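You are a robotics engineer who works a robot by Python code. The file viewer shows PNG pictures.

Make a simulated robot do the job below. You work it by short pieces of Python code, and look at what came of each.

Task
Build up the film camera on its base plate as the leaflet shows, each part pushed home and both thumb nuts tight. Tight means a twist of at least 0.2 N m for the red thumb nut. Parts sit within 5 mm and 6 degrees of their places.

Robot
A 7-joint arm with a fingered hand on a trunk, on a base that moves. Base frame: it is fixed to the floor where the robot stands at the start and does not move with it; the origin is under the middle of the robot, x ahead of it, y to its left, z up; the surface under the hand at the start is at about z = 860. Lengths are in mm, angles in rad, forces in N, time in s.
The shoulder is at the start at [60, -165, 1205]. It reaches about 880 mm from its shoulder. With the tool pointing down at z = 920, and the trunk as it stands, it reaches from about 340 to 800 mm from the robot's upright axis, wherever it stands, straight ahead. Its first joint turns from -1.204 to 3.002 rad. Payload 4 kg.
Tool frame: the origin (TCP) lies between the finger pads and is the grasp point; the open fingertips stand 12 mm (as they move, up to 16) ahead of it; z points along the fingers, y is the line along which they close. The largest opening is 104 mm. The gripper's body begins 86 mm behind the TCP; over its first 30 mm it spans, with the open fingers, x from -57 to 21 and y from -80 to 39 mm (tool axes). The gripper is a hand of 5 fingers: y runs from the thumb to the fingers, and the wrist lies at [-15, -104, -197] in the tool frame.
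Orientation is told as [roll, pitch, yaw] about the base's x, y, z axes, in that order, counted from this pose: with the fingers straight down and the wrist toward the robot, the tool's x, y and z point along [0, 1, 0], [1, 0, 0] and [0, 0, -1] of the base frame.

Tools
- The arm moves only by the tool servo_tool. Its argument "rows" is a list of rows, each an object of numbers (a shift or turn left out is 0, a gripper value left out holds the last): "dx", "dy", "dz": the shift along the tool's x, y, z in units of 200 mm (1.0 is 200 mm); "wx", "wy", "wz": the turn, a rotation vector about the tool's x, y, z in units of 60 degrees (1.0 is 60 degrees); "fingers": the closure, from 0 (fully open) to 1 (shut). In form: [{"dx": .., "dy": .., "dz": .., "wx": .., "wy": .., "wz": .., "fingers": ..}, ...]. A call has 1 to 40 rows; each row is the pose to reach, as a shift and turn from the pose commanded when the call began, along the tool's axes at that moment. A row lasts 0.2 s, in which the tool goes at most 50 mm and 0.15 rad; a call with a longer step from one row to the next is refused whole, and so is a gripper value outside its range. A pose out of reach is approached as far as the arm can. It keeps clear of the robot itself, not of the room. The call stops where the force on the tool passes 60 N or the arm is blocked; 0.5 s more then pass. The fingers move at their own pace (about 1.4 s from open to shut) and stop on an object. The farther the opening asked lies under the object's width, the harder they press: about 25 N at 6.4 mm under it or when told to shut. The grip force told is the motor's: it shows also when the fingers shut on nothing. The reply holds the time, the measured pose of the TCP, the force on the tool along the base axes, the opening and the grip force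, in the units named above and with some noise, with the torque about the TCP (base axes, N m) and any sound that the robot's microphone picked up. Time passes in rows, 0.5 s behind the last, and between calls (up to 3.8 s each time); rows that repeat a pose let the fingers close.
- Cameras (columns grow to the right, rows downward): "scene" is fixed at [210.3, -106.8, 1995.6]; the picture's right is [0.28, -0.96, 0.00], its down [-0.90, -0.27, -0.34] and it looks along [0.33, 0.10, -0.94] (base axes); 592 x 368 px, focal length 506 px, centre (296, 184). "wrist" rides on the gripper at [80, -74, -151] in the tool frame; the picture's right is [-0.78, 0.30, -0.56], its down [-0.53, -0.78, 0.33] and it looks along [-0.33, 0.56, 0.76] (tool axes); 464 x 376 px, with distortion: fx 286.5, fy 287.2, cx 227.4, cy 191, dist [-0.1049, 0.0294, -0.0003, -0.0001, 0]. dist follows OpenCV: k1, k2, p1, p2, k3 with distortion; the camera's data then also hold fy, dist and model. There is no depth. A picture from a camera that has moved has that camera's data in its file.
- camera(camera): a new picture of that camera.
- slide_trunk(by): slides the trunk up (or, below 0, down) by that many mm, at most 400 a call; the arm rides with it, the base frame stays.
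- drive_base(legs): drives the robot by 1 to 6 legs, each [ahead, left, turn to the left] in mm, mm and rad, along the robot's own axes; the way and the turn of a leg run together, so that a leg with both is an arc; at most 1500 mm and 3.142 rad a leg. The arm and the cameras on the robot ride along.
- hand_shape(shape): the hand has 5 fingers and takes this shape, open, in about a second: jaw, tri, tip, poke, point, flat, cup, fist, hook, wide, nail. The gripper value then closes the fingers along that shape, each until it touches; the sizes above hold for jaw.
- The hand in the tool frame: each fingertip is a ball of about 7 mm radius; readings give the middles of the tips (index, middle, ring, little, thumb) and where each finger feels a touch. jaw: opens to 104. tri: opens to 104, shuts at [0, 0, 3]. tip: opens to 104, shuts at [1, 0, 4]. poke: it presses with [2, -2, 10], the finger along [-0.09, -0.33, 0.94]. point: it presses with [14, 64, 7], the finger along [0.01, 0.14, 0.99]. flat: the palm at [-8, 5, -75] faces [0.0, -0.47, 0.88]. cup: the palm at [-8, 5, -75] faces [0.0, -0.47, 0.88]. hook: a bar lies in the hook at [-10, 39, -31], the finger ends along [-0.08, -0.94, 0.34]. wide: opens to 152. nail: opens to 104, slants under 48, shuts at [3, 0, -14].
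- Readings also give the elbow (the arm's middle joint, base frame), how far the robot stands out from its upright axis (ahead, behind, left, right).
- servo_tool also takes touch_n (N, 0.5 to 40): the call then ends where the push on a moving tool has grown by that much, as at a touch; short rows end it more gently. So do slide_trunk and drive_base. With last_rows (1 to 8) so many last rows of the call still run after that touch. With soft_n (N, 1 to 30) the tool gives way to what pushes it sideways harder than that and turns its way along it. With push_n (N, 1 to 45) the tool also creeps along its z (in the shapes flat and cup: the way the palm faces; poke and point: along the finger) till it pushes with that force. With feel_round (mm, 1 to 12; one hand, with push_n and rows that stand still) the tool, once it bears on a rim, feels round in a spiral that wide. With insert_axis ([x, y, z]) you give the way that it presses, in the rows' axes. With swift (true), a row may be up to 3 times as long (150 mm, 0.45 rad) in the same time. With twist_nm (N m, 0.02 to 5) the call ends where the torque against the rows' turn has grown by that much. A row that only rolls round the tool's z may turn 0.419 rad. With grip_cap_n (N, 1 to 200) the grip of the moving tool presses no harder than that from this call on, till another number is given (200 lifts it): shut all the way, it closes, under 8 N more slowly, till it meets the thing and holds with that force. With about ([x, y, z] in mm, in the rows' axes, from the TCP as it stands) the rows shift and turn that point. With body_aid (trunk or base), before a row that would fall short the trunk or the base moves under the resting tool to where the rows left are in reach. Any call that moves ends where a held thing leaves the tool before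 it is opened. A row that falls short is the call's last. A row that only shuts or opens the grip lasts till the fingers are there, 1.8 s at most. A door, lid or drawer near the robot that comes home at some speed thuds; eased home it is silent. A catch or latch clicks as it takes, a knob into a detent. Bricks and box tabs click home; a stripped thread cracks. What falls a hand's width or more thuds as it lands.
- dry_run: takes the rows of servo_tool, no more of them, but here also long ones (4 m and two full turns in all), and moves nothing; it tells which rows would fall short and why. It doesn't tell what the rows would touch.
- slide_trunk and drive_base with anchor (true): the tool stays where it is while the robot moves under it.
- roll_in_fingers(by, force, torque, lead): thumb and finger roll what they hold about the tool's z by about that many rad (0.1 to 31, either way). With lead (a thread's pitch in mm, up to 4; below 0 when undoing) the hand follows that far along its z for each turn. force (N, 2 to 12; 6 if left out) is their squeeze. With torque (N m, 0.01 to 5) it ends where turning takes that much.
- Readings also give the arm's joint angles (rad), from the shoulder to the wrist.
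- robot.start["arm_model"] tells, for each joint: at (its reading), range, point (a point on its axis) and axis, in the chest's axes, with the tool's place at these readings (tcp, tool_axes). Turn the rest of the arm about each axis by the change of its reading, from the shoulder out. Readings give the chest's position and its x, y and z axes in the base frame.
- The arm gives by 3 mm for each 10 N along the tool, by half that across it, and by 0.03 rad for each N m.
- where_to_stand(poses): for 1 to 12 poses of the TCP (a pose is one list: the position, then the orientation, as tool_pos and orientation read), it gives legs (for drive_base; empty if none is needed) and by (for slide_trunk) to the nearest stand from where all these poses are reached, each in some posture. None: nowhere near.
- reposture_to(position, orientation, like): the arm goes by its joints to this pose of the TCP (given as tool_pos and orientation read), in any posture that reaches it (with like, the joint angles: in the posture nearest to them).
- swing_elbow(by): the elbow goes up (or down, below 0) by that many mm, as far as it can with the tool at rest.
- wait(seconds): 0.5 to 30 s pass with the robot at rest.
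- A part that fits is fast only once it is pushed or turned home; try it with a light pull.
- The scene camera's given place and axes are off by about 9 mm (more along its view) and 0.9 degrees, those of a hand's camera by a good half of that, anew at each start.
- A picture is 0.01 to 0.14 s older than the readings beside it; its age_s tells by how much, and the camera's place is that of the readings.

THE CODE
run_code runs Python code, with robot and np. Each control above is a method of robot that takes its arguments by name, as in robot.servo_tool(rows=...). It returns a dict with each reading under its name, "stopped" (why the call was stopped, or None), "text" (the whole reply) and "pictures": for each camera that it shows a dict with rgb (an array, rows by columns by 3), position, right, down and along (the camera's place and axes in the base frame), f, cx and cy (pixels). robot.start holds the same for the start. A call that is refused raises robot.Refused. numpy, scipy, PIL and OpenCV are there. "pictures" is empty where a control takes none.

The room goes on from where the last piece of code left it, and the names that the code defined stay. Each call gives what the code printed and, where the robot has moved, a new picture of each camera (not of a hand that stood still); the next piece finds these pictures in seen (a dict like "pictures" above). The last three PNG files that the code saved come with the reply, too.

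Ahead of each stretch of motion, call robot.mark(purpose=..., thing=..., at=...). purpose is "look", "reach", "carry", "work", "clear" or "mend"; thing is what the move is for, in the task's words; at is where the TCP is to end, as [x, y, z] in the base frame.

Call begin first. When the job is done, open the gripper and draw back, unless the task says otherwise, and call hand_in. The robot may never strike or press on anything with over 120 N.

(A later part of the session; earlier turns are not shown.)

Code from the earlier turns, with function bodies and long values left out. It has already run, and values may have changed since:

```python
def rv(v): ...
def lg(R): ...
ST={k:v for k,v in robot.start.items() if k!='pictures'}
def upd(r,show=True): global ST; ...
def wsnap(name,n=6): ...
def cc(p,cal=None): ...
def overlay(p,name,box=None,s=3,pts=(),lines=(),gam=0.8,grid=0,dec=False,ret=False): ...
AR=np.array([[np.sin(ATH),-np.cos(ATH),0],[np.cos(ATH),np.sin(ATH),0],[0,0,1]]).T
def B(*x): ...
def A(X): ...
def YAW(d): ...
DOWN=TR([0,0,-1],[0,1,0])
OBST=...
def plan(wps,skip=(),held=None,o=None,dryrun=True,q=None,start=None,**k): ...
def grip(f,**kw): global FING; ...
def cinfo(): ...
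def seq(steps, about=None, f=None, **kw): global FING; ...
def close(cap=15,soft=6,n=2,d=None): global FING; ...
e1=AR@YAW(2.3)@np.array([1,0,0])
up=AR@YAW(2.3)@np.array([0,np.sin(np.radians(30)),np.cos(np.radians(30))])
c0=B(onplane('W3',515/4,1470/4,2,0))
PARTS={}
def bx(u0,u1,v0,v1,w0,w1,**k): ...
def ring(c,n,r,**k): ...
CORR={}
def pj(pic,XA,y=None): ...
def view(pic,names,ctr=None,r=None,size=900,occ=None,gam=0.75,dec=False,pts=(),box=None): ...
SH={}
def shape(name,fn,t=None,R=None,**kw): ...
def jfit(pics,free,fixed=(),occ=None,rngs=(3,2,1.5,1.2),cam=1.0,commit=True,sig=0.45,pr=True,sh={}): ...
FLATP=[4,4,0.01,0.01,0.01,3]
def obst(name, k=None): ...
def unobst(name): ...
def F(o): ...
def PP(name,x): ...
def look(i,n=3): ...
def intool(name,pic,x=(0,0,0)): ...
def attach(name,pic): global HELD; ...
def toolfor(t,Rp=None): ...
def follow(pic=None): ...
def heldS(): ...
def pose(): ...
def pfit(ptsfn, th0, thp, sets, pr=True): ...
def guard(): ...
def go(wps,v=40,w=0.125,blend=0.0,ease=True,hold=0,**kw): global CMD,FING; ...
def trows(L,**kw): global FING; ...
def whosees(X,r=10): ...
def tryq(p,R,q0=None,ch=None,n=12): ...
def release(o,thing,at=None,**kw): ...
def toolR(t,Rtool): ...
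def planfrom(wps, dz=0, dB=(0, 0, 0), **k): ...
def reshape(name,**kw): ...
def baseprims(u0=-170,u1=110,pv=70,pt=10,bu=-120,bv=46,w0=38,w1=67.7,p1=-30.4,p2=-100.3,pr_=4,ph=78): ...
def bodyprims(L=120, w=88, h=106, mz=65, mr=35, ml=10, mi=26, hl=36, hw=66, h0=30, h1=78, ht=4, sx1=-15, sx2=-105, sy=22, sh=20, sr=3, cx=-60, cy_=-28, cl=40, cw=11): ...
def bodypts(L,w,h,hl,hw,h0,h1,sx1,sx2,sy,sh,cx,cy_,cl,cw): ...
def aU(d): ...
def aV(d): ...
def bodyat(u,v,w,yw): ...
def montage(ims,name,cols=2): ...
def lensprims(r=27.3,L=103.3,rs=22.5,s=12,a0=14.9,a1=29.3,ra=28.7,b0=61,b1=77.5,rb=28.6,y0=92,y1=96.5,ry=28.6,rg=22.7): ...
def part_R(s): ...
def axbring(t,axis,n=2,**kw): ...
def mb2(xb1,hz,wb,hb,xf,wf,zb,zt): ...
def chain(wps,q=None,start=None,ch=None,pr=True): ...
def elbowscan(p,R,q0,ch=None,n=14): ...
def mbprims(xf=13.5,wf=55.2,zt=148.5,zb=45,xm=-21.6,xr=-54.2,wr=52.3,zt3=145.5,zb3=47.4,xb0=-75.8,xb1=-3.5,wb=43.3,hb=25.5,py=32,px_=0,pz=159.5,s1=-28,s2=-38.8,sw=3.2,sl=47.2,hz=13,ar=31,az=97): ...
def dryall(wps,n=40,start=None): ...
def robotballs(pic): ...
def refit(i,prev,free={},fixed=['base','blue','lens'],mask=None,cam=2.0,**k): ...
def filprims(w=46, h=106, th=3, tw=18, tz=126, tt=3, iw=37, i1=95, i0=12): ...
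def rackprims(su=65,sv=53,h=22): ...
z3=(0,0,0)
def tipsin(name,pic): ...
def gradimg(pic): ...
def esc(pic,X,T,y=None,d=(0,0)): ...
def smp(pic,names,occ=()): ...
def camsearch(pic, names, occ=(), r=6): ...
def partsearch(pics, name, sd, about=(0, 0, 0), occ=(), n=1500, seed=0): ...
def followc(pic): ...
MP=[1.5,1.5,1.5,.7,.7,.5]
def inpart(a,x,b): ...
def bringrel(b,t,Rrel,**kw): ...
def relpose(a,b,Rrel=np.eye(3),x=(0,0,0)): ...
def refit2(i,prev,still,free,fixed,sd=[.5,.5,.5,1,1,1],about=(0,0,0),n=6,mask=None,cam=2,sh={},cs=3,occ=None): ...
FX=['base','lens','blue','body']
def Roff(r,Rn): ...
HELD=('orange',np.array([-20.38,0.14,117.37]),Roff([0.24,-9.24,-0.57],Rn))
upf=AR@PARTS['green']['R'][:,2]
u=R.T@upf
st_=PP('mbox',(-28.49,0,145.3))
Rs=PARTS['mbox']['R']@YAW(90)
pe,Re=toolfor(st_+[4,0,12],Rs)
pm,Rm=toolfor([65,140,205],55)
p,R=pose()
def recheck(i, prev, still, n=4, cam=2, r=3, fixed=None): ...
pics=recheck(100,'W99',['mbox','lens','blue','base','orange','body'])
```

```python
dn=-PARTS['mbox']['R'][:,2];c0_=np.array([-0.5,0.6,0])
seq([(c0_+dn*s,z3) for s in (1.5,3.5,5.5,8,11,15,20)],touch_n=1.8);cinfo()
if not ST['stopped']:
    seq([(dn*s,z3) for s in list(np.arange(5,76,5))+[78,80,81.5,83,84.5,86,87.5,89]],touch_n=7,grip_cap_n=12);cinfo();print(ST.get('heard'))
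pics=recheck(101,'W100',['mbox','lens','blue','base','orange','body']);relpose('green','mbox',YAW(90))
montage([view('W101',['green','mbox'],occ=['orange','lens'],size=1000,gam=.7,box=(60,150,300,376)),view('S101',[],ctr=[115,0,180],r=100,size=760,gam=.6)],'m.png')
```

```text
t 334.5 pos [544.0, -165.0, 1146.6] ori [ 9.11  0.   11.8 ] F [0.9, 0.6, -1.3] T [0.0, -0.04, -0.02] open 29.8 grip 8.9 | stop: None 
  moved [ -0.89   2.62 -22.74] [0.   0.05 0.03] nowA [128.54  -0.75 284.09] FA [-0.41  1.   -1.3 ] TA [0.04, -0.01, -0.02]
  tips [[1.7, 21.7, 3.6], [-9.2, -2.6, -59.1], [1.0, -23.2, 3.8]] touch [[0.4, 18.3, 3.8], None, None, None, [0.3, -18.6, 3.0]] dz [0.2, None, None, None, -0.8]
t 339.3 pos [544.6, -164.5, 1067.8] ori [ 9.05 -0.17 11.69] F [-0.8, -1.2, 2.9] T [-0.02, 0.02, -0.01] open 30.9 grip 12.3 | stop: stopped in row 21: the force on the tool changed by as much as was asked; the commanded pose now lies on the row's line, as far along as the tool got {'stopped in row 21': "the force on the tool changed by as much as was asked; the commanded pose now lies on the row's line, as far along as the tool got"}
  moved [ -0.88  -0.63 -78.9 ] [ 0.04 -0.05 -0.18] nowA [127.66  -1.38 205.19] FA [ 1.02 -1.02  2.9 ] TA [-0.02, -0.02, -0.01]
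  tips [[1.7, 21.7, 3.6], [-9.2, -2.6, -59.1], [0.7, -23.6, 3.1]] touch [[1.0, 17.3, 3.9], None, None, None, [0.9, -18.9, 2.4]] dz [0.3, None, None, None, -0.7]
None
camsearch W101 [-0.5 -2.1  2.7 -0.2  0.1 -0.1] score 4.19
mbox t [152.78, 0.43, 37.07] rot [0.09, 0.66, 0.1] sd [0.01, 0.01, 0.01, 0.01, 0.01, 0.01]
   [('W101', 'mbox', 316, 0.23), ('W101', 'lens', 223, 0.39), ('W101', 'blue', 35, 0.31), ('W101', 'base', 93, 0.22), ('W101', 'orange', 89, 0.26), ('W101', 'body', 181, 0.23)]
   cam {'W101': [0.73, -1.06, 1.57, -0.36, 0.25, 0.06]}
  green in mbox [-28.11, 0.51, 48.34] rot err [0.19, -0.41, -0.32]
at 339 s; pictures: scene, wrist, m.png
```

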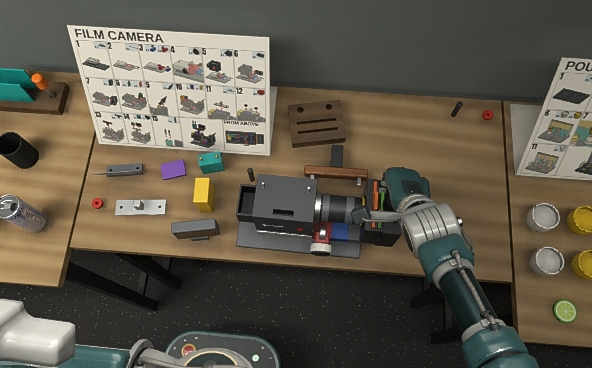

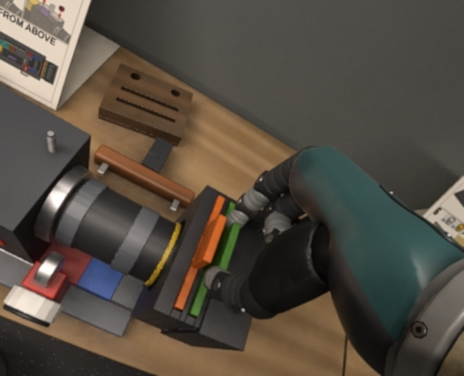

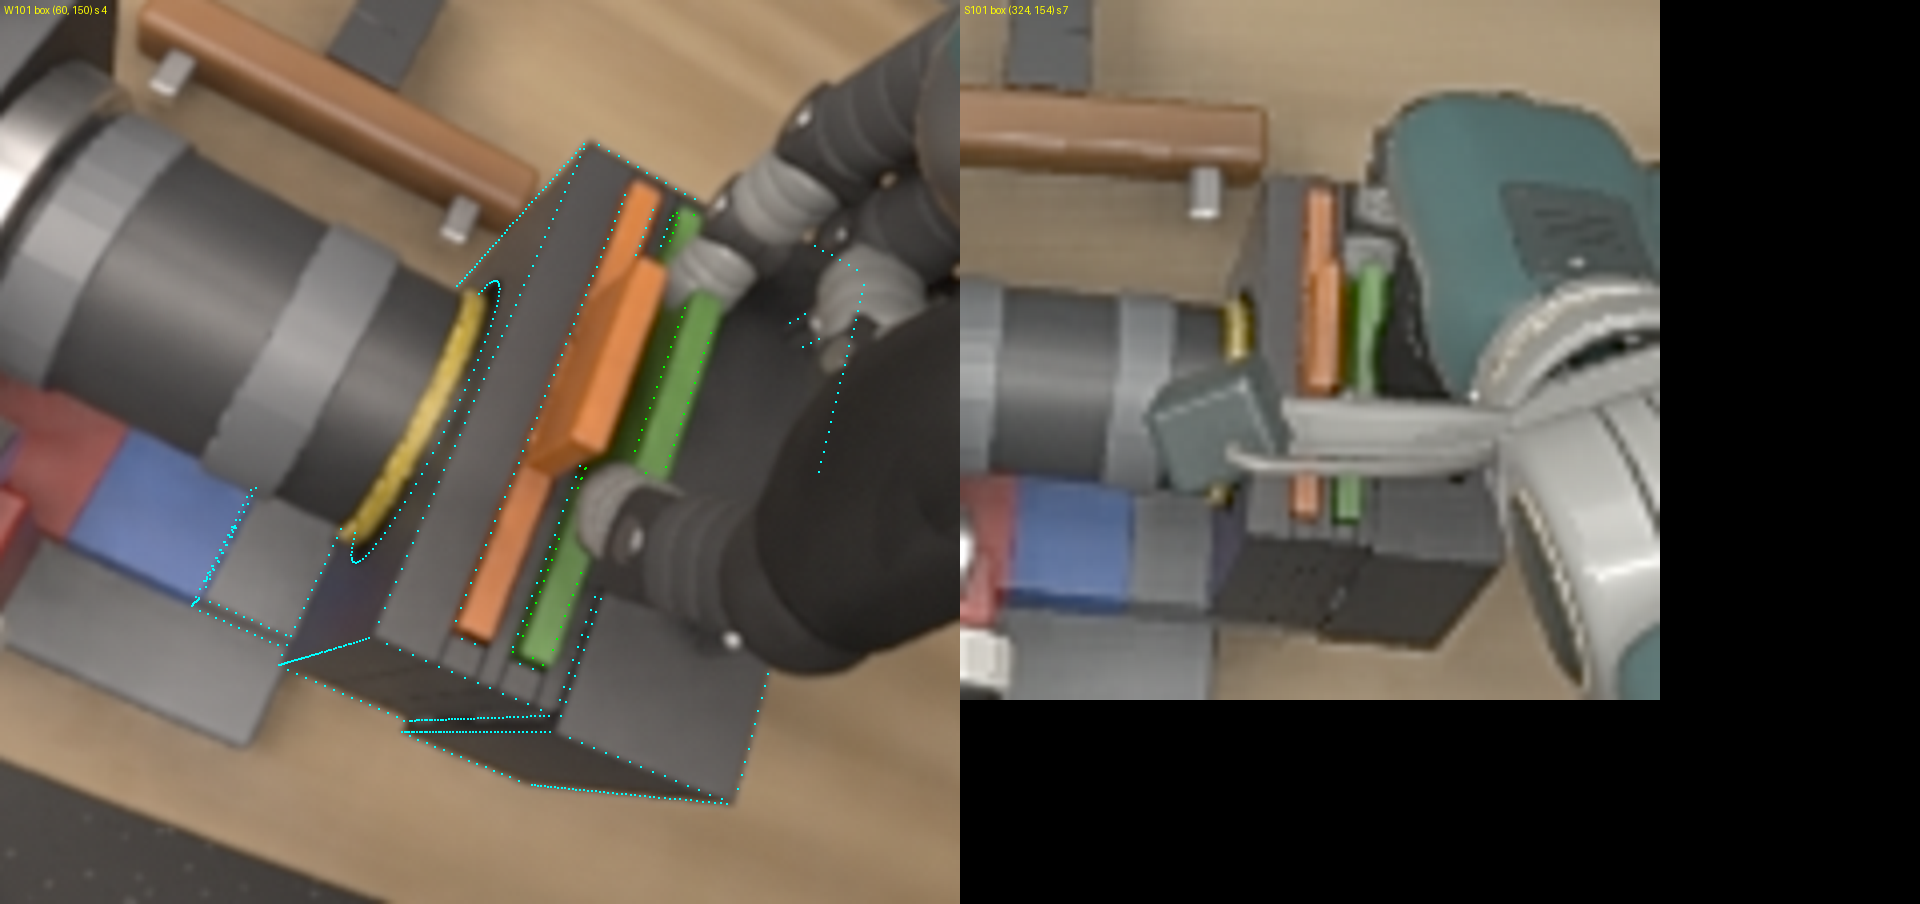

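```python
PARTS['green']['t']=PP('mbox',(-28.49,0,47.4));PARTS['green']['R']=PARTS['mbox']['R']@YAW(90)
PARTS['orange']['t']=PP('mbox',(-39.44,0,47.2));PARTS['orange']['R']=PARTS['mbox']['R']@YAW(90)
for k in('green','orange','mbox'):obst(k)
print(OBST['flag'],OBST['flagbase']);W=whosees([-462,80,20],25);print(W)
ims=[view(n,[],ctr=[-462,80,20],r=85,size=640,gam=.7) for n in [w[0] for w in W[:5]]+['S101']]
montage(ims,'m.png',3)
print(c0,e1,up)
```

```text
[-459.    64.5   10.   110.    40.     0.    70. ] [-462.06   88.97   10.06   85.48   24.11    0.     10.26]
[('W34', 311), ('W5', 511), ('W58', 636), ('W46', 643), ('W57', 647), ('W69', 747), ('W45', 754), ('W68', 762), ('W67', 773), ('W43', 776)]
[653.32 108.88 862.8 ] [ 0.23 -0.97  0.  ] [0.49 0.12 0.87]
at 339 s; pictures: m.png
```

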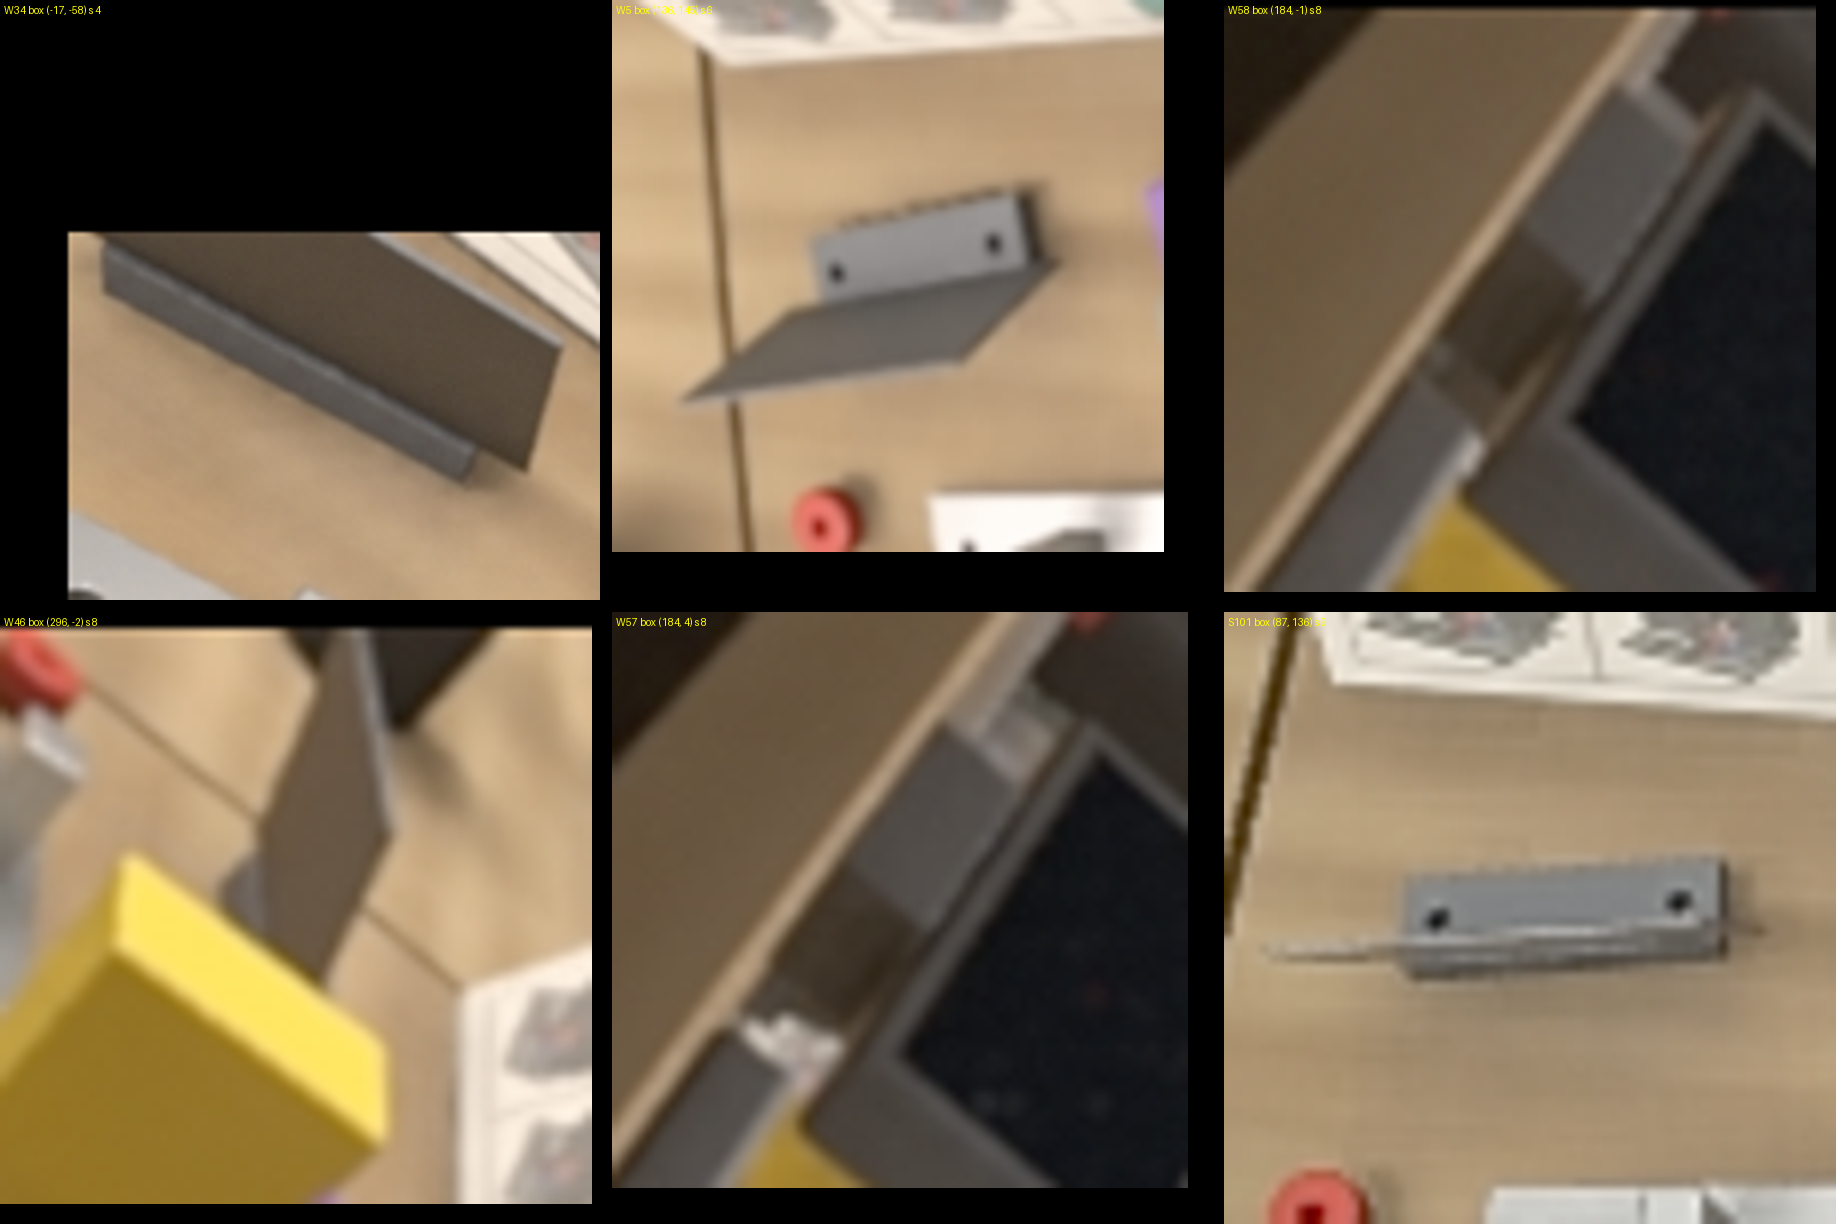

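```python
def flagprims(su=42.7,y0=-12,y1=12,h=10,hx=32,hr=3.3,vw=54,vy=-10,vz=9,vl=62,va=25,vt=1.2):
    # origin: under the middle between the holes; x along the block, the vane leans toward -y
    a=np.radians(va);d=np.array([0,-np.sin(a),np.cos(a)]);c=np.array([0,vy,vz])+d*vl/2
    V=dict(t='box',c=c,h=np.array([vw,vt,vl/2]),R=aU(va))
    return [bx(-su,su,y0,y1,0,h),V]+[ring([s*hx,0,h],[0,0,1],hr) for s in(-1,1)]
def flagpts(su=42.7,y0=-12,y1=12,h=10,hx=32,vw=54,vy=-10,vz=9,vl=62,va=25):
    a=np.radians(va);d=np.array([0,-np.sin(a),np.cos(a)]);b=np.array([0,vy,vz]);x=np.array([1.,0,0])
    return dict(TL=b+d*vl-x*vw,TR=b+d*vl+x*vw,BL=b-x*vw,BR=b+x*vw,HL=[-hx,0,h],HR=[hx,0,h],fr0=[su,y0,0],fl0=[-su,y0,0],bl1=[-su,y1,h],br1=[su,y1,h])
def vbox(pic,ctr,r,size):
    c=cc(pic);u=pj(pic,np.array(ctr,float))[0];rp=int(r*c['f']/np.linalg.norm(B(ctr)-c['position']));box=(int(u[0])-rp,int(u[1])-rp,int(u[0])+rp,int(u[1])+rp);return box,max(1,int(size/(box[2]-box[0])))
def ob(pic,ctr,r,size,off,d):
    b,s=vbox(pic,ctr,r,size);return (pic,b,s,{k:(v[0]-off[0],v[1]-off[1]) for k,v in d.items()})
c_=[-462,80,20]
obs=[ob('W5',c_,85,640,(612,0),dict(TL=(680,402),TR=(963,360),BL=(793,310),BR=(1058,263),HL=(837,273),HR=(993,243),bl1=(808,238),br1=(1017,192))),
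ob('W34',c_,85,640,(0,0),dict(TR=(561,345),BR=(528,470),fr0=(466,487),fl0=(103,293))),
ob('S101',c_,85,640,(1224,612),dict(TL=(1262,950),BR=(1767,930),HL=(1438,919),HR=(1679,902),bl1=(1403,875),br1=(1720,857),fl0=(1410,979),fr0=(1727,958))),
ob('W46',c_,85,640,(0,612),dict(TR=(392,835),BL=(257,830)))]
th,out=pfit(flagpts,dict(su=42.7,y0=-12,y1=12,h=10,hx=32,vw=54,vy=-10,vz=9,vl=62,va=25),dict(su=2,y0=3,y1=3,h=1,hx=.5,vw=4,vy=4,vz=3,vl=15,va=10),[([-462,89.5,0],YAW(10),FLATP,obs[:3])])
shape('flag',flagprims,out[0][0],out[0][1],**th)
ims=[view(n,['flag'],ctr=c_,r=85,size=640,gam=.7) for n in ['W34','W5','W46','S101']]
montage(ims,'m.png',2)
```

```text
{'su': (42.0, 0.3), 'y0': (-13.1, 0.8), 'y1': (12.9, 0.9), 'h': (11.0, 0.8), 'hx': (31.9, 0.4), 'vw': (53.9, 0.4), 'vy': (-9.6, 0.8), 'vz': (11.6, 0.7), 'vl': (57.2, 1.1), 'va': (19.9, 0.6)}
 t [-460.6    86.38   -0.  ] yaw 9.8 z [-0. -0.  1.] tilt 0.0
 big res [(('W34', 'fl0'), [-0.1, -1.0])]
at 339 s; pictures: m.png
```

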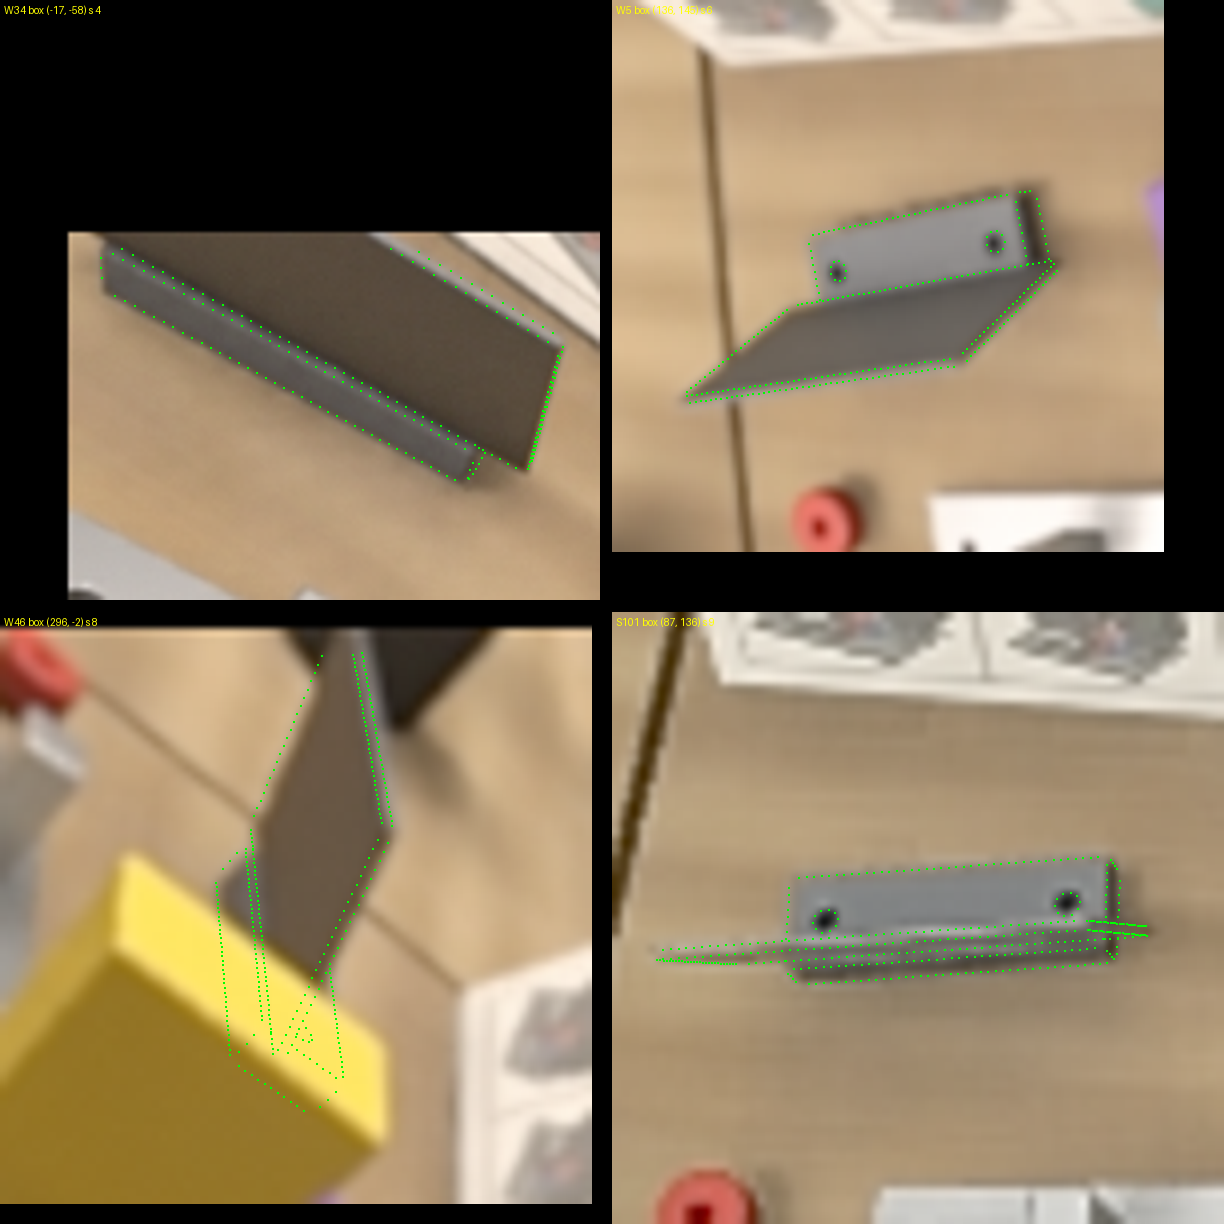

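```python
jfit(['W34','W5','S101','S88'],{'flag':FLATP},sh={'flag':dict(su=1,y0=1,y1=1,h=1,vw=1,vy=1,vl=1.5,va=1.5,vt=.4)},rngs=(2,1.5,1.2))
del OBST['flag'],OBST['flagbase'];obst('flag')
d=SH['flag'][1];va=d['va'];vd=np.array([0,-np.sin(np.radians(va)),np.cos(np.radians(va))]);gpt=np.array([0,d['vy'],d['vz']])+vd*(d['vl']-10)
DA=AR.T@DOWN
def handR(Rpart,Rrel): return AR@Rpart@Rrel@DA
Rg=handR(PARTS['flag']['R'],aU(va));pg=B(PP('flag',gpt));print(np.round(AR.T@Rg,2),A(pg))
p,R=pose()
wp=[(p+[0,0,35],R,F(54),16),(B(-60,50,255),rv(0.4*lg(Rg@R.T))@R,F(54)),(B(-300,45,190),rv(0.8*lg(Rg@R.T))@R,F(54)),(pg-Rg[:,2]*42,Rg,F(54))]
ps,qs=plan(wp,blend=2,o=54,skip=['green#0','green#1','orange#1','orange#0','mbox#0','mbox#1'])
ps2,qs2=plan([(pg,Rg)],q=qs[-1],start=(pg-Rg[:,2]*42,Rg),o=30,skip=['flag#1'])
Rp=PARTS['mbox']['R']@YAW(90);tp=PP('mbox',(0.6,0,148.6));Rf=handR(Rp,aU(va));pf=B(tp+Rp@gpt);print(A(pf))
wp3=[(pg+[0,0,60],Rg),(B(-250,60,270),rv(.3*lg(Rf@Rg.T))@Rg),(B(0,50,300),rv(.7*lg(Rf@Rg.T))@Rg),(pf+[0,0,35],Rf),(pf,Rf)]
ps3,qs3=plan(wp3,q=qs2[-1],start=(pg,Rg),o=3,skip=['flag#1','flag#0'],blend=2);print(np.round(np.array(qs3)[::3],2))
```

```text
flag t [-459.7, 87.6, -0.0] rot [0.0, 0.0, 9.74] sd [0.51, 0.53, 0.01, 0.01, 0.01, 0.12]
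  shape flag {'su': (41.5, 0.2), 'y0': (-12.7, 0.3), 'y1': (13.6, 0.4), 'h': (10.4, 0.2), 'vw': (54.7, 0.2), 'vy': (-10.3, 0.3), 'vl': (57.7, 0.3), 'va': (19.7, 0.2), 'vt': (0.1, 0.0)}
   [('W34', 'flag', 150, 0.08), ('W5', 'flag', 129, 0.26), ('S101', 'flag', 119, 0.15), ('S88', 'flag', 119, 0.15)]
   cam {'W34': [-0.79, -0.47, -0.45, -0.26, 0.01, 0.24], 'W5': [0.33, 0.09, -0.16, 0.1, 0.01, -0.01], 'S101': [-1.56, -0.63, -1.21, 0.0, -0.0, -0.0], 'S88': [-1.56, -0.63, -1.21, 0.0, -0.0, -0.0]}
[[-0.99 -0.16 -0.06]
 [-0.17  0.93  0.33]
 [ 0.    0.34 -0.94]] [-455.24   61.61   56.49]
rows 22 err 0.0 q [0.71, 0.08, -1.51, 1.62, -0.26, -1.39, 1.43] margin [1.86, 0.48, 1.05, 0.19, 1.45, 0.52, 1.57] elbowA [ -91.21 -143.52  256.43]
clear: [('mbox#4', 18, 'row0', 's12'), ('mbox#5', 20, 'row0', 's0'), ('body#6', 28, 'row10', 's12'), ('flag#1', 30, 'row21', 's0'), ('lens#1', 37, 'row0', 's0')]
every row is in reach

rows 3 err 0.0 q [0.68, 0.05, -1.52, 1.47, -0.31, -1.27, 1.47] margin [1.83, 0.45, 1.05, 0.93, 2.56, 0.64, 1.53] elbowA [ -99.32 -152.49  248.9 ]
clear: [('post', 39, 'row2', 's13'), ('table', 39, 'row2', 's12'), ('topplate', 41, 'row2', 's12'), ('flag#0', 41, 'row2', 's12'), ('body#0', 62, 'row0', 's23')]
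[182.11   0.15 241.84]
rows 22 err 0.0 q [1.03, 1.32, -1.25, 1.0, 2.5, -1.71, -1.96] margin [1.76, 0.46, 1.06, 0.25, 0.3, 0.29, 1.05] elbowA [ 228.57 -272.43  466.04]
clear: [('green#1', 46, 'row21', 's0'), ('mbox#4', 46, 'row21', 's0'), ('mbox#0', 46, 'row21', 's12'), ('mbox#5', 49, 'row21', 's0'), ('post', 53, 'row0', 's13')]
[[ 0.68  0.06 -1.5   1.5  -0.29 -1.29  1.45]
 [ 0.77  0.25 -1.42  1.85 -0.13 -1.36  1.27]
 [ 0.88  0.63 -1.32  2.17  0.17 -1.17  1.08]
 [ 1.03  1.07 -1.28  2.26  0.66 -0.74  0.74]
 [ 1.2   1.39 -1.4   2.06  1.91 -0.5  -0.59]
 [ 1.12  1.47 -1.28  1.7   2.49 -1.   -1.37]
 [ 1.09  1.41 -1.25  1.26  2.55 -1.53 -1.75]
 [ 1.03  1.32 -1.25  1.    2.5  -1.71 -1.96]]
at 339 s; pictures: scene, wrist
```

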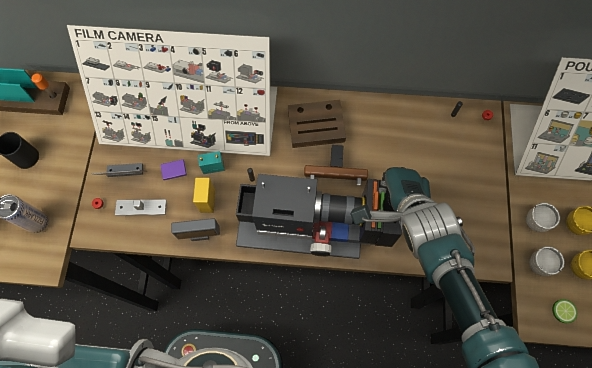

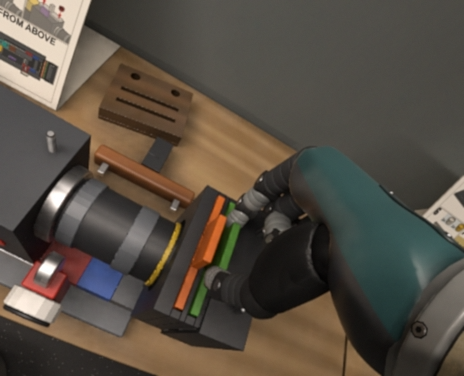

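```python
reshape('flag',vt=1.2);obst('flag')
release(52,'green filter',at=p+[0,0,35])
robot.mark(purpose='reach',thing='flag',at=pg.round().tolist())
wp=[(p+[0,0,38],R,F(52),16),(B(-60,50,260),rv(0.4*lg(Rg@R.T))@R,F(70)),(B(-300,45,190),rv(0.8*lg(Rg@R.T))@R,F(90)),(pg-Rg[:,2]*42,Rg,0.0)]
go(wp,blend=2);print('elbow',A(np.array(ST['elbow'])))
upd(robot.hand_shape(shape='tri'));FING=0.0
pics=look(102,5);camsearch('W102',['flag'],r=4)
jfit(pics+['W34','W5','S101'],{'flag':[2,2,.01,.01,.01,1]},sh={'flag':dict(su=1,y0=1,y1=1,h=1,vw=1,vy=1,vz=1,vl=1.5,va=1.5,hr=.5)},rngs=(2,1.5,1.2))
c_,Rt=intool('flag','W102',gpt);print(c_,np.round(Rt@aU(va),3))
montage([view('W102',['flag'],size=1000,gam=.7),view('W102',['flag'],ctr=PP('flag',(0,-10,30)),r=75,size=900,gam=.7)],'m.png')
```

```text
t 340.9 pos [542.8, -164.9, 1067.0] ori [ 9.05  0.   11.8 ] F [0.7, 0.3, -0.4] T [0.0, 0.02, -0.01] open 51.7 grip 0.1 | stop: None 
  tips [[0.2, 33.0, 3.7], [-9.1, -4.4, -47.0], [-24.8, -7.2, -55.0], [-36.4, -8.2, -62.1], [-0.4, -34.1, 2.9]]
t 346.2 pos [475.3, 413.1, 957.9] ori [ -0.11 -19.42  20.97] F [-0.7, 1.0, 0.8] T [0.01, -0.01, 0.01] open 95.2 grip 0.1 | stop: None 
  atA [-452.66   44.89   95.34] errA [ 0.19 -2.79 -0.7 ] [-0.18 -0.14  0.04] FA [-1.12 -0.49  0.8 ] q [0.73, 0.082, -1.55, 1.634, -0.248, -1.412, 1.461]
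elbow [ -92.14 -135.13  262.3 ]
t 347.8 pos [475.3, 413.1, 957.9] ori [ -0.11 -19.42  20.97] F [-0.2, 0.2, 0.1] T [0.01, 0.0, 0.03] open 95.8 grip 0.0 | stop: None 
camsearch W102 [-2.8  1.   0.1  0.   0.   0. ] score 4.27
flag t [-460.47, 88.09, -0.0] rot [0.0, -0.0, 9.94] sd [0.44, 0.49, 0.01, 0.01, 0.01, 0.12]
  shape flag {'su': (41.8, 0.1), 'y0': (-13.3, 0.3), 'y1': (12.9, 0.3), 'h': (10.3, 0.1), 'vw': (54.3, 0.2), 'vy': (-9.5, 0.3), 'vz': (11.7, 0.3), 'vl': (57.9, 0.4), 'va': (19.8, 0.2), 'hr': (2.7, 0.2)}
   [('W102', 'flag', 197, 0.13), ('S102', 'flag', 60, 0.15), ('W34', 'flag', 124, 0.14), ('W5', 'flag', 119, 0.15), ('S101', 'flag', 116, 0.15)]
   cam {'W102': [-1.2, -0.08, -0.07, -0.08, 0.1, 0.21], 'S102': [-1.32, -0.58, -1.44, 0.0, -0.0, -0.0], 'W34': [-0.42, -0.41, -0.72, -0.26, 0.04, 0.11], 'W5': [-0.01, -0.18, -0.06, -0.04, -0.04, 0.16], 'S101': [-1.23, -0.5, -1.47, 0.0, -0.0, -0.0]}
[ 1.97  3.09 43.11] [[-1.    0.01 -0.01]
 [ 0.01  1.   -0.  ]
 [ 0.01 -0.   -1.  ]]
at 348 s; pictures: scene, wrist, m.png
```

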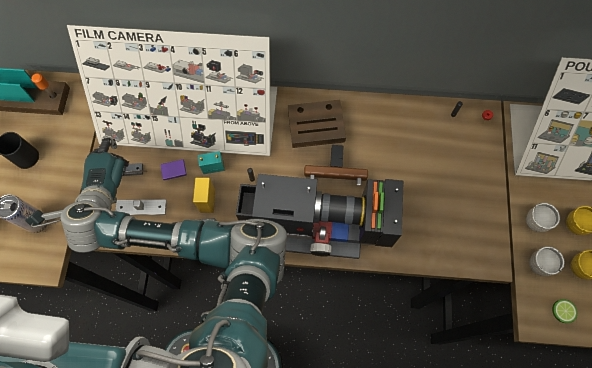

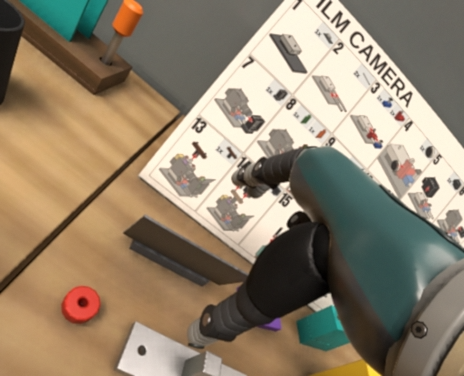

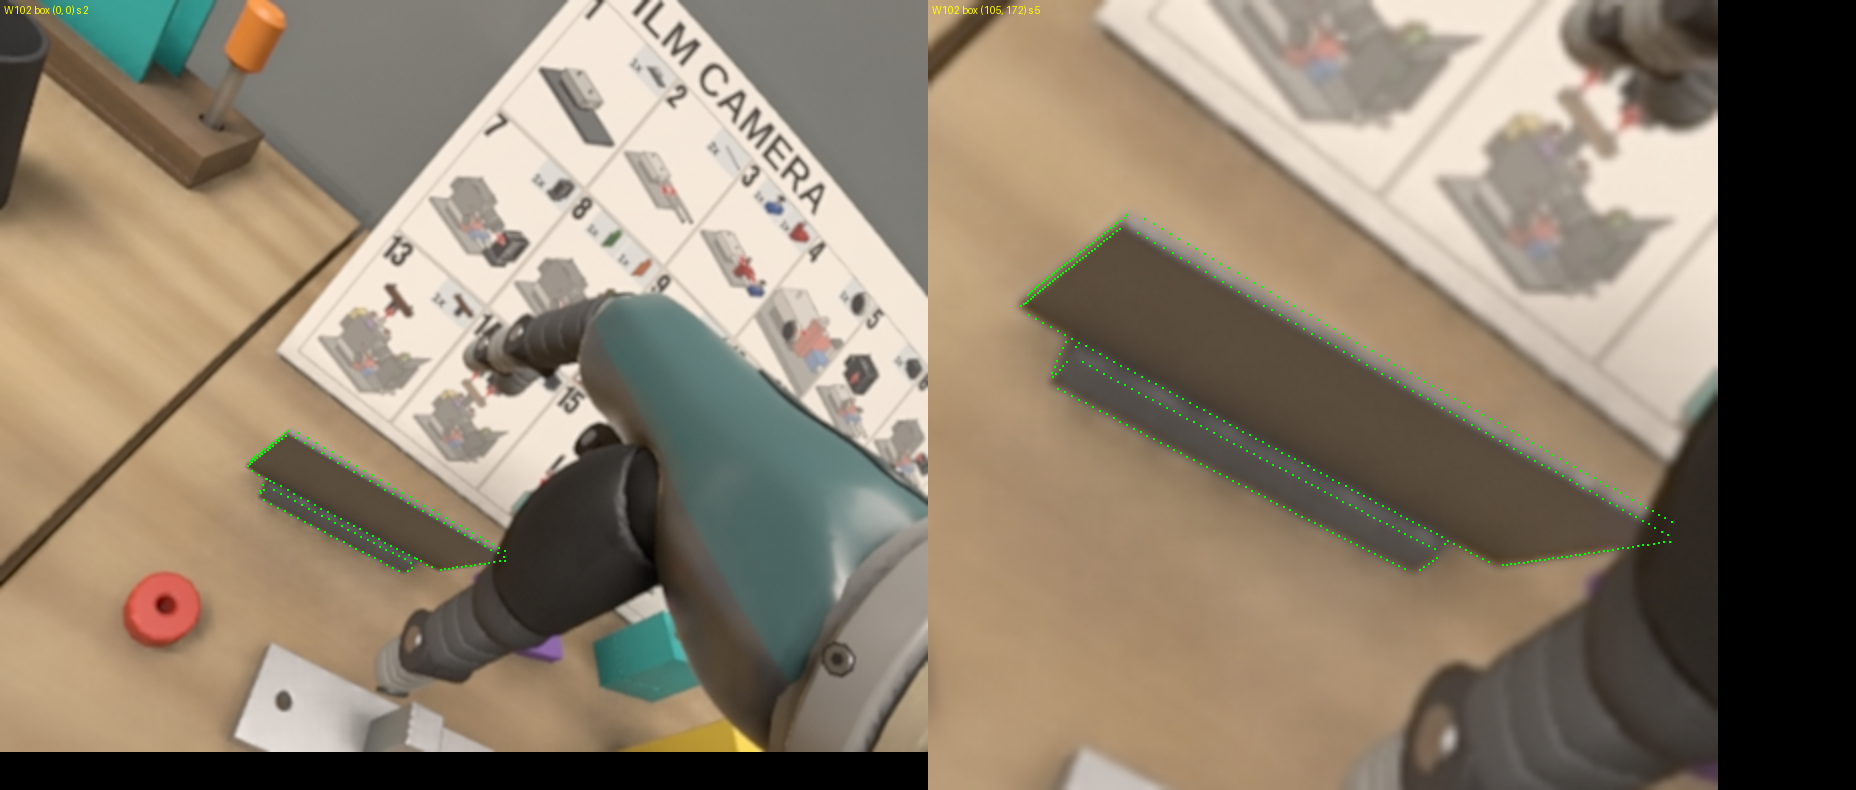

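```python
d=np.array([2,3.3,43.5])
trows([(*(d*s),F(o)) for s,o in((.1,88),(.3,72),(.5,56),(.7,42),(.88,30),(1,22),(1,22))],touch_n=3);print(ST['fingertips'])
pics=look(103,4);CORR['W103']=CORR['W102'].copy();camsearch('W103',['flag'],r=3)
jfit(pics[:1],{'flag':[.01]*6},cam=1.5,rngs=(1.5,1.2));tipsin('flag','W103');print(intool('flag','W103',gpt)[0])
montage([view('W103',['flag'],size=1000,gam=.7)],'m.png')
```

```text
t 350.6 pos [492.1, 421.4, 917.9] ori [  0.   -19.42  20.97] F [0.1, -0.8, -0.1] T [0.0, 0.02, -0.01] open 25.0 grip 0.1 | stop: None 
[[8.6, 18.7, 4.2], [-9.2, 17.9, 3.9], [-25.4, -7.0, -55.6], [-36.4, -8.2, -62.1], [0.2, -19.6, 3.4]]
camsearch W103 [-1.  -0.9 -0.8 -0.1  0.1  0.2] score 4.60
flag t [-460.47, 88.09, -0.0] rot [0.0, -0.0, 9.94] sd [0.01, 0.01, 0.01, 0.01, 0.01, 0.01]
   [('W103', 'flag', 150, 0.18)]
   cam {'W103': [-0.4, -0.02, -0.65, -0.2, 0.22, 0.11]}
tips in flag [[-8.1, -6.5, 58.3], [9.7, -7.5, 58.3], [0.2, -42.9, 46.2]] touch []
[ 0.45 -0.55 -0.74]
at 351 s; pictures: scene, wrist, m.png
```

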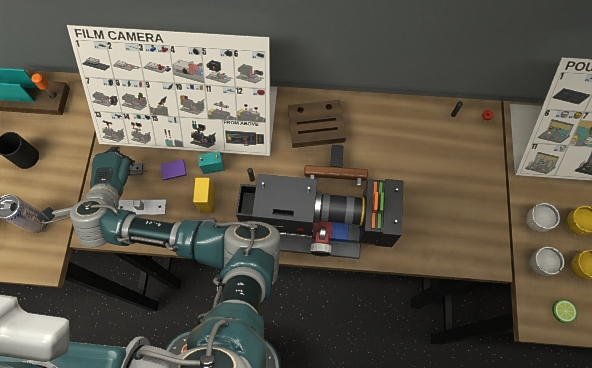

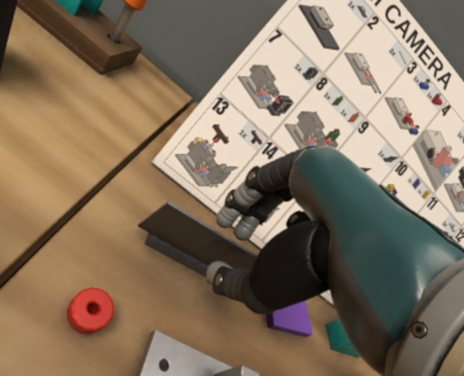

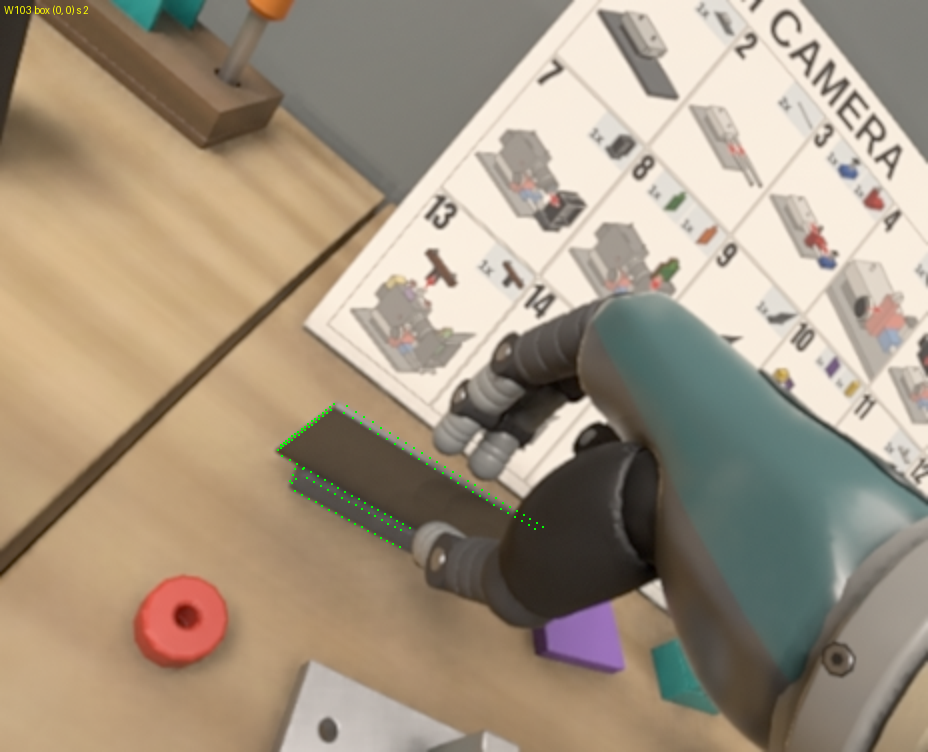

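```python
close(soft=7);grip(1.0,n=0,grip_cap_n=15);cinfo()
pics=look(104,4);CORR['W104']=CORR['W103'].copy()
partsearch(['W104'],'flag',[1,1,.5,2,1,1.5],about=gpt,n=500)
jfit(pics[:1],{'flag':[2,2,1,3,1,2]},cam=.3,rngs=(1.5,1.2));tipsin('flag','W104');attach('flag','W104')
print(np.degrees(lg(HELD[2]@aU(va)@DA)))
montage([view('W104',['flag'],size=1000,gam=.7)],'m.png')
```

```text
t 352.3 pos [492.2, 421.3, 917.9] ori [ -0.11 -19.42  20.97] F [0.1, -0.2, 0.6] T [-0.01, 0.01, 0.0] open 0.1 grip 6.8 | stop: None 
  tips [[9.4, 3.7, 3.7], [-9.4, 4.1, 3.9], [-0.4, -9.3, 1.8]] touch [[8.7, -0.3, 3.7], [-9.4, -1.1, 3.4], None, None, [-0.5, -3.6, 2.3]] dz [0.0, -0.5, None, None, 0.5]
t 353.0 pos [492.3, 421.3, 918.0] ori [  0.   -19.42  20.97] F [-0.1, 0.0, -0.3] T [-0.05, 0.01, 0.0] open 0.1 grip 14.7 | stop: None 
  tips [[9.2, 2.8, 4.2], [-7.7, 2.9, 4.0], [-23.8, -7.0, -64.0], [-35.9, -7.8, -69.7], [-0.5, -7.8, 1.7]]
  tips [[9.2, 2.8, 4.2], [-7.7, 2.9, 4.0], [-0.5, -7.8, 1.7]] touch [[9.0, -0.8, 4.2], [-8.2, -0.8, 3.7], None, None, [0.4, -2.6, 2.1]] dz [0.0, -0.3, None, None, 0.4]
partsearch flag [-0.4 -0.5 -0.2 -0.7 -0.3 -0.1] score 4.51 from 3.92 [np.float64(4.5), np.float64(4.5), np.float64(4.51), np.float64(4.5), np.float64(4.5)]
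flag t [-461.92, 85.84, -1.02] rot [-0.55, -0.29, 9.57] sd [0.41, 0.72, 0.81, 0.18, 0.19, 0.18]
   [('W104', 'flag', 162, 0.13)]
   cam {'W104': [-0.02, -0.01, -0.03, -0.01, 0.01, 0.0]}
tips in flag [[-7.6, -20.2, 52.6], [9.3, -20.2, 52.8], [2.1, -31.0, 51.3]] touch [[-7.4, -23.6, 51.4], [9.8, -23.7, 51.8], [1.2, -26.0, 52.7]]
held flag at [ 1.28  3.75 60.54] rot off deg [20.06 -0.31  0.13]
[ 0.39 -0.32  0.07]
at 353 s; pictures: scene, wrist, m.png
```

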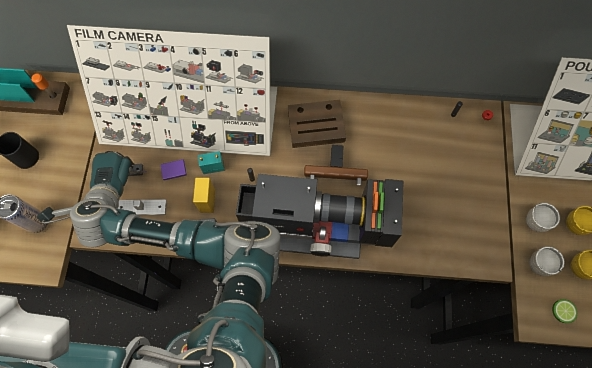

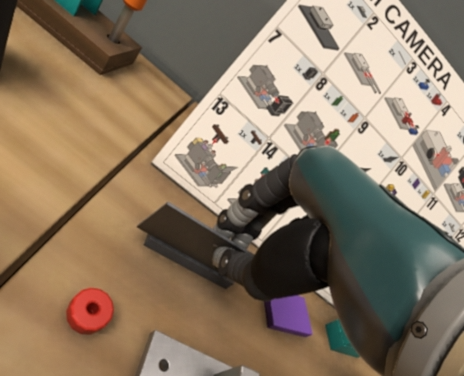

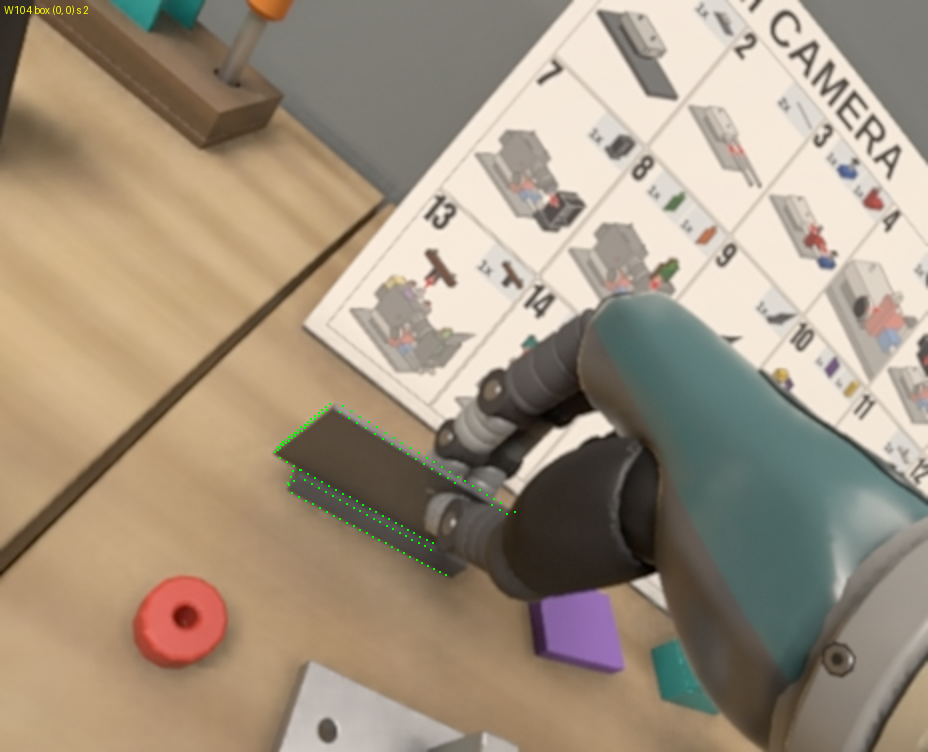

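```python
unobst('flag');p,R=pose()
Rp=PARTS['mbox']['R']@YAW(90)
ph,Rf=toolfor(PP('mbox',(0.6,0,159.5+13)),Rp);pf,_=toolfor(PP('mbox',(0.6,0,148.6)),Rp)
dR=lg(Rf@R.T)
wp=[(p+[0,0,25],R,1,15),(p+AR@[10,0,90],R,1),(B(-250,60,275),rv(.3*dR)@R,1),(B(0,45,310),rv(.7*dR)@R,1),(ph+[0,0,35],Rf,1),(ph,Rf,1,18)]
ps,qs=plan(wp,held=heldS(),o=3,blend=2,skip=['table'])
```

```text
rows 25 err 0.0 q [1.09, 1.33, -1.27, 1.01, 2.51, -1.75, -1.92] margin [1.72, 0.46, 1.01, 0.23, 0.29, 0.25, 1.08] elbowA [ 224.9  -271.31  475.88]
clear: [('green#1', 13, 'row24', 's46'), ('mbox#5', 15, 'row24', 's63'), ('mbox#4', 15, 'row24', 's61'), ('mbox#0', 23, 'row24', 's28'), ('orange#1', 24, 'row24', 's46')]
every row is in reach
at 353 s; pictures: scene, wrist
```

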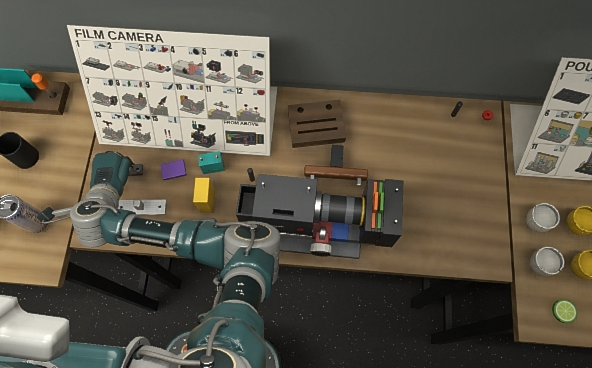

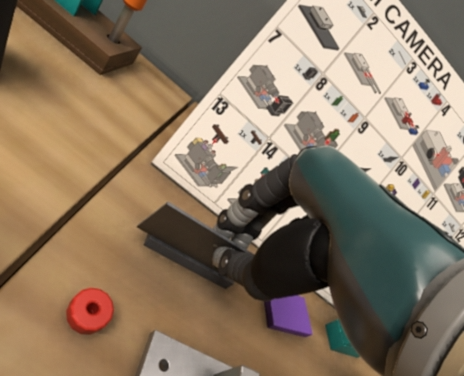

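```python
robot.mark(purpose='carry',thing='flag',at=pf.round().tolist())
go([(p+[0,0,25],R,1,12)]);cinfo()
wsnap('W105',4);H0=HELD;follow('W105')
partsearch(['W105'],'flag',[.5,.5,.5,3,1,1],about=gpt,n=500)
jfit(['W105'],{'flag':[.7,.7,.7,3,1,2]},cam=.01,rngs=(1.5,1.2));attach('flag','W105');dd=np.degrees(lg(HELD[2]@H0[2].T));print(dd)
if np.abs(dd).max()<4:
    p,R=pose();ph,Rf=toolfor(PP('mbox',(0.6,0,159.5+13)),Rp);dR=lg(Rf@R.T)
    go([(p+AR@[10,0,65],R,1),(B(-250,60,275),rv(.3*dR)@R,1),(B(0,45,310),rv(.7*dR)@R,1),(ph+[0,0,35],Rf,1),(ph,Rf,1,18)],blend=2);cinfo()
    pics=look(106,6);STILL=['mbox','lens','blue','base','orange','green','body']
    followc('W106');camsearch('W106',STILL,['flag'],r=5);followc('W106')
    montage([view('W106',['flag','mbox','green','orange'],occ=STILL,size=1000,gam=.6),view('S106',['flag','mbox'],occ=STILL,ctr=[150,0,200],r=90,size=800,gam=.6)],'m.png')
```

```text
t 354.2 pos [491.8, 421.2, 942.5] ori [ -0.11 -19.42  20.97] F [0.1, -0.5, 0.0] T [0.0, 0.01, -0.01] open 0.1 grip 14.9 | stop: None 
  atA [-456.42   62.11   80.23] errA [ 0.34 -0.58  0.26] [ 0.   -0.13 -0.05] FA [0.51 0.   0.  ] q [0.733, 0.063, -1.543, 1.545, -0.246, -1.342, 1.471]
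  tips [[8.8, 3.0, 2.9], [-8.6, 3.6, 4.3], [-0.5, -7.8, 1.7]] touch [[9.5, -0.7, 3.0], [-8.9, -1.4, 4.2], None, None, [0.9, -3.0, 3.5]] dz [0.1, -0.1, None, None, 1.8]
partsearch flag [ 0.1  0.5  0.4 -5.4  0.1  1.2] score 4.41 from 3.02 [np.float64(4.41), np.float64(4.41), np.float64(4.41), np.float64(4.41), np.float64(4.41)]
flag t [-461.71, 80.07, 22.85] rot [-6.21, 0.2, 10.67] sd [0.2, 0.38, 0.51, 0.15, 0.17, 0.17]
   [('W105', 'flag', 156, 0.21)]
   cam {'W105': [-0.0, 0.0, -0.0, -0.0, 0.0, 0.0]}
held flag at [ 2.72 -1.56 60.86] rot off deg [25.6   0.99 -0.85]
[ 5.54  1.44 -0.72]
at 354 s; pictures: scene, wrist
```

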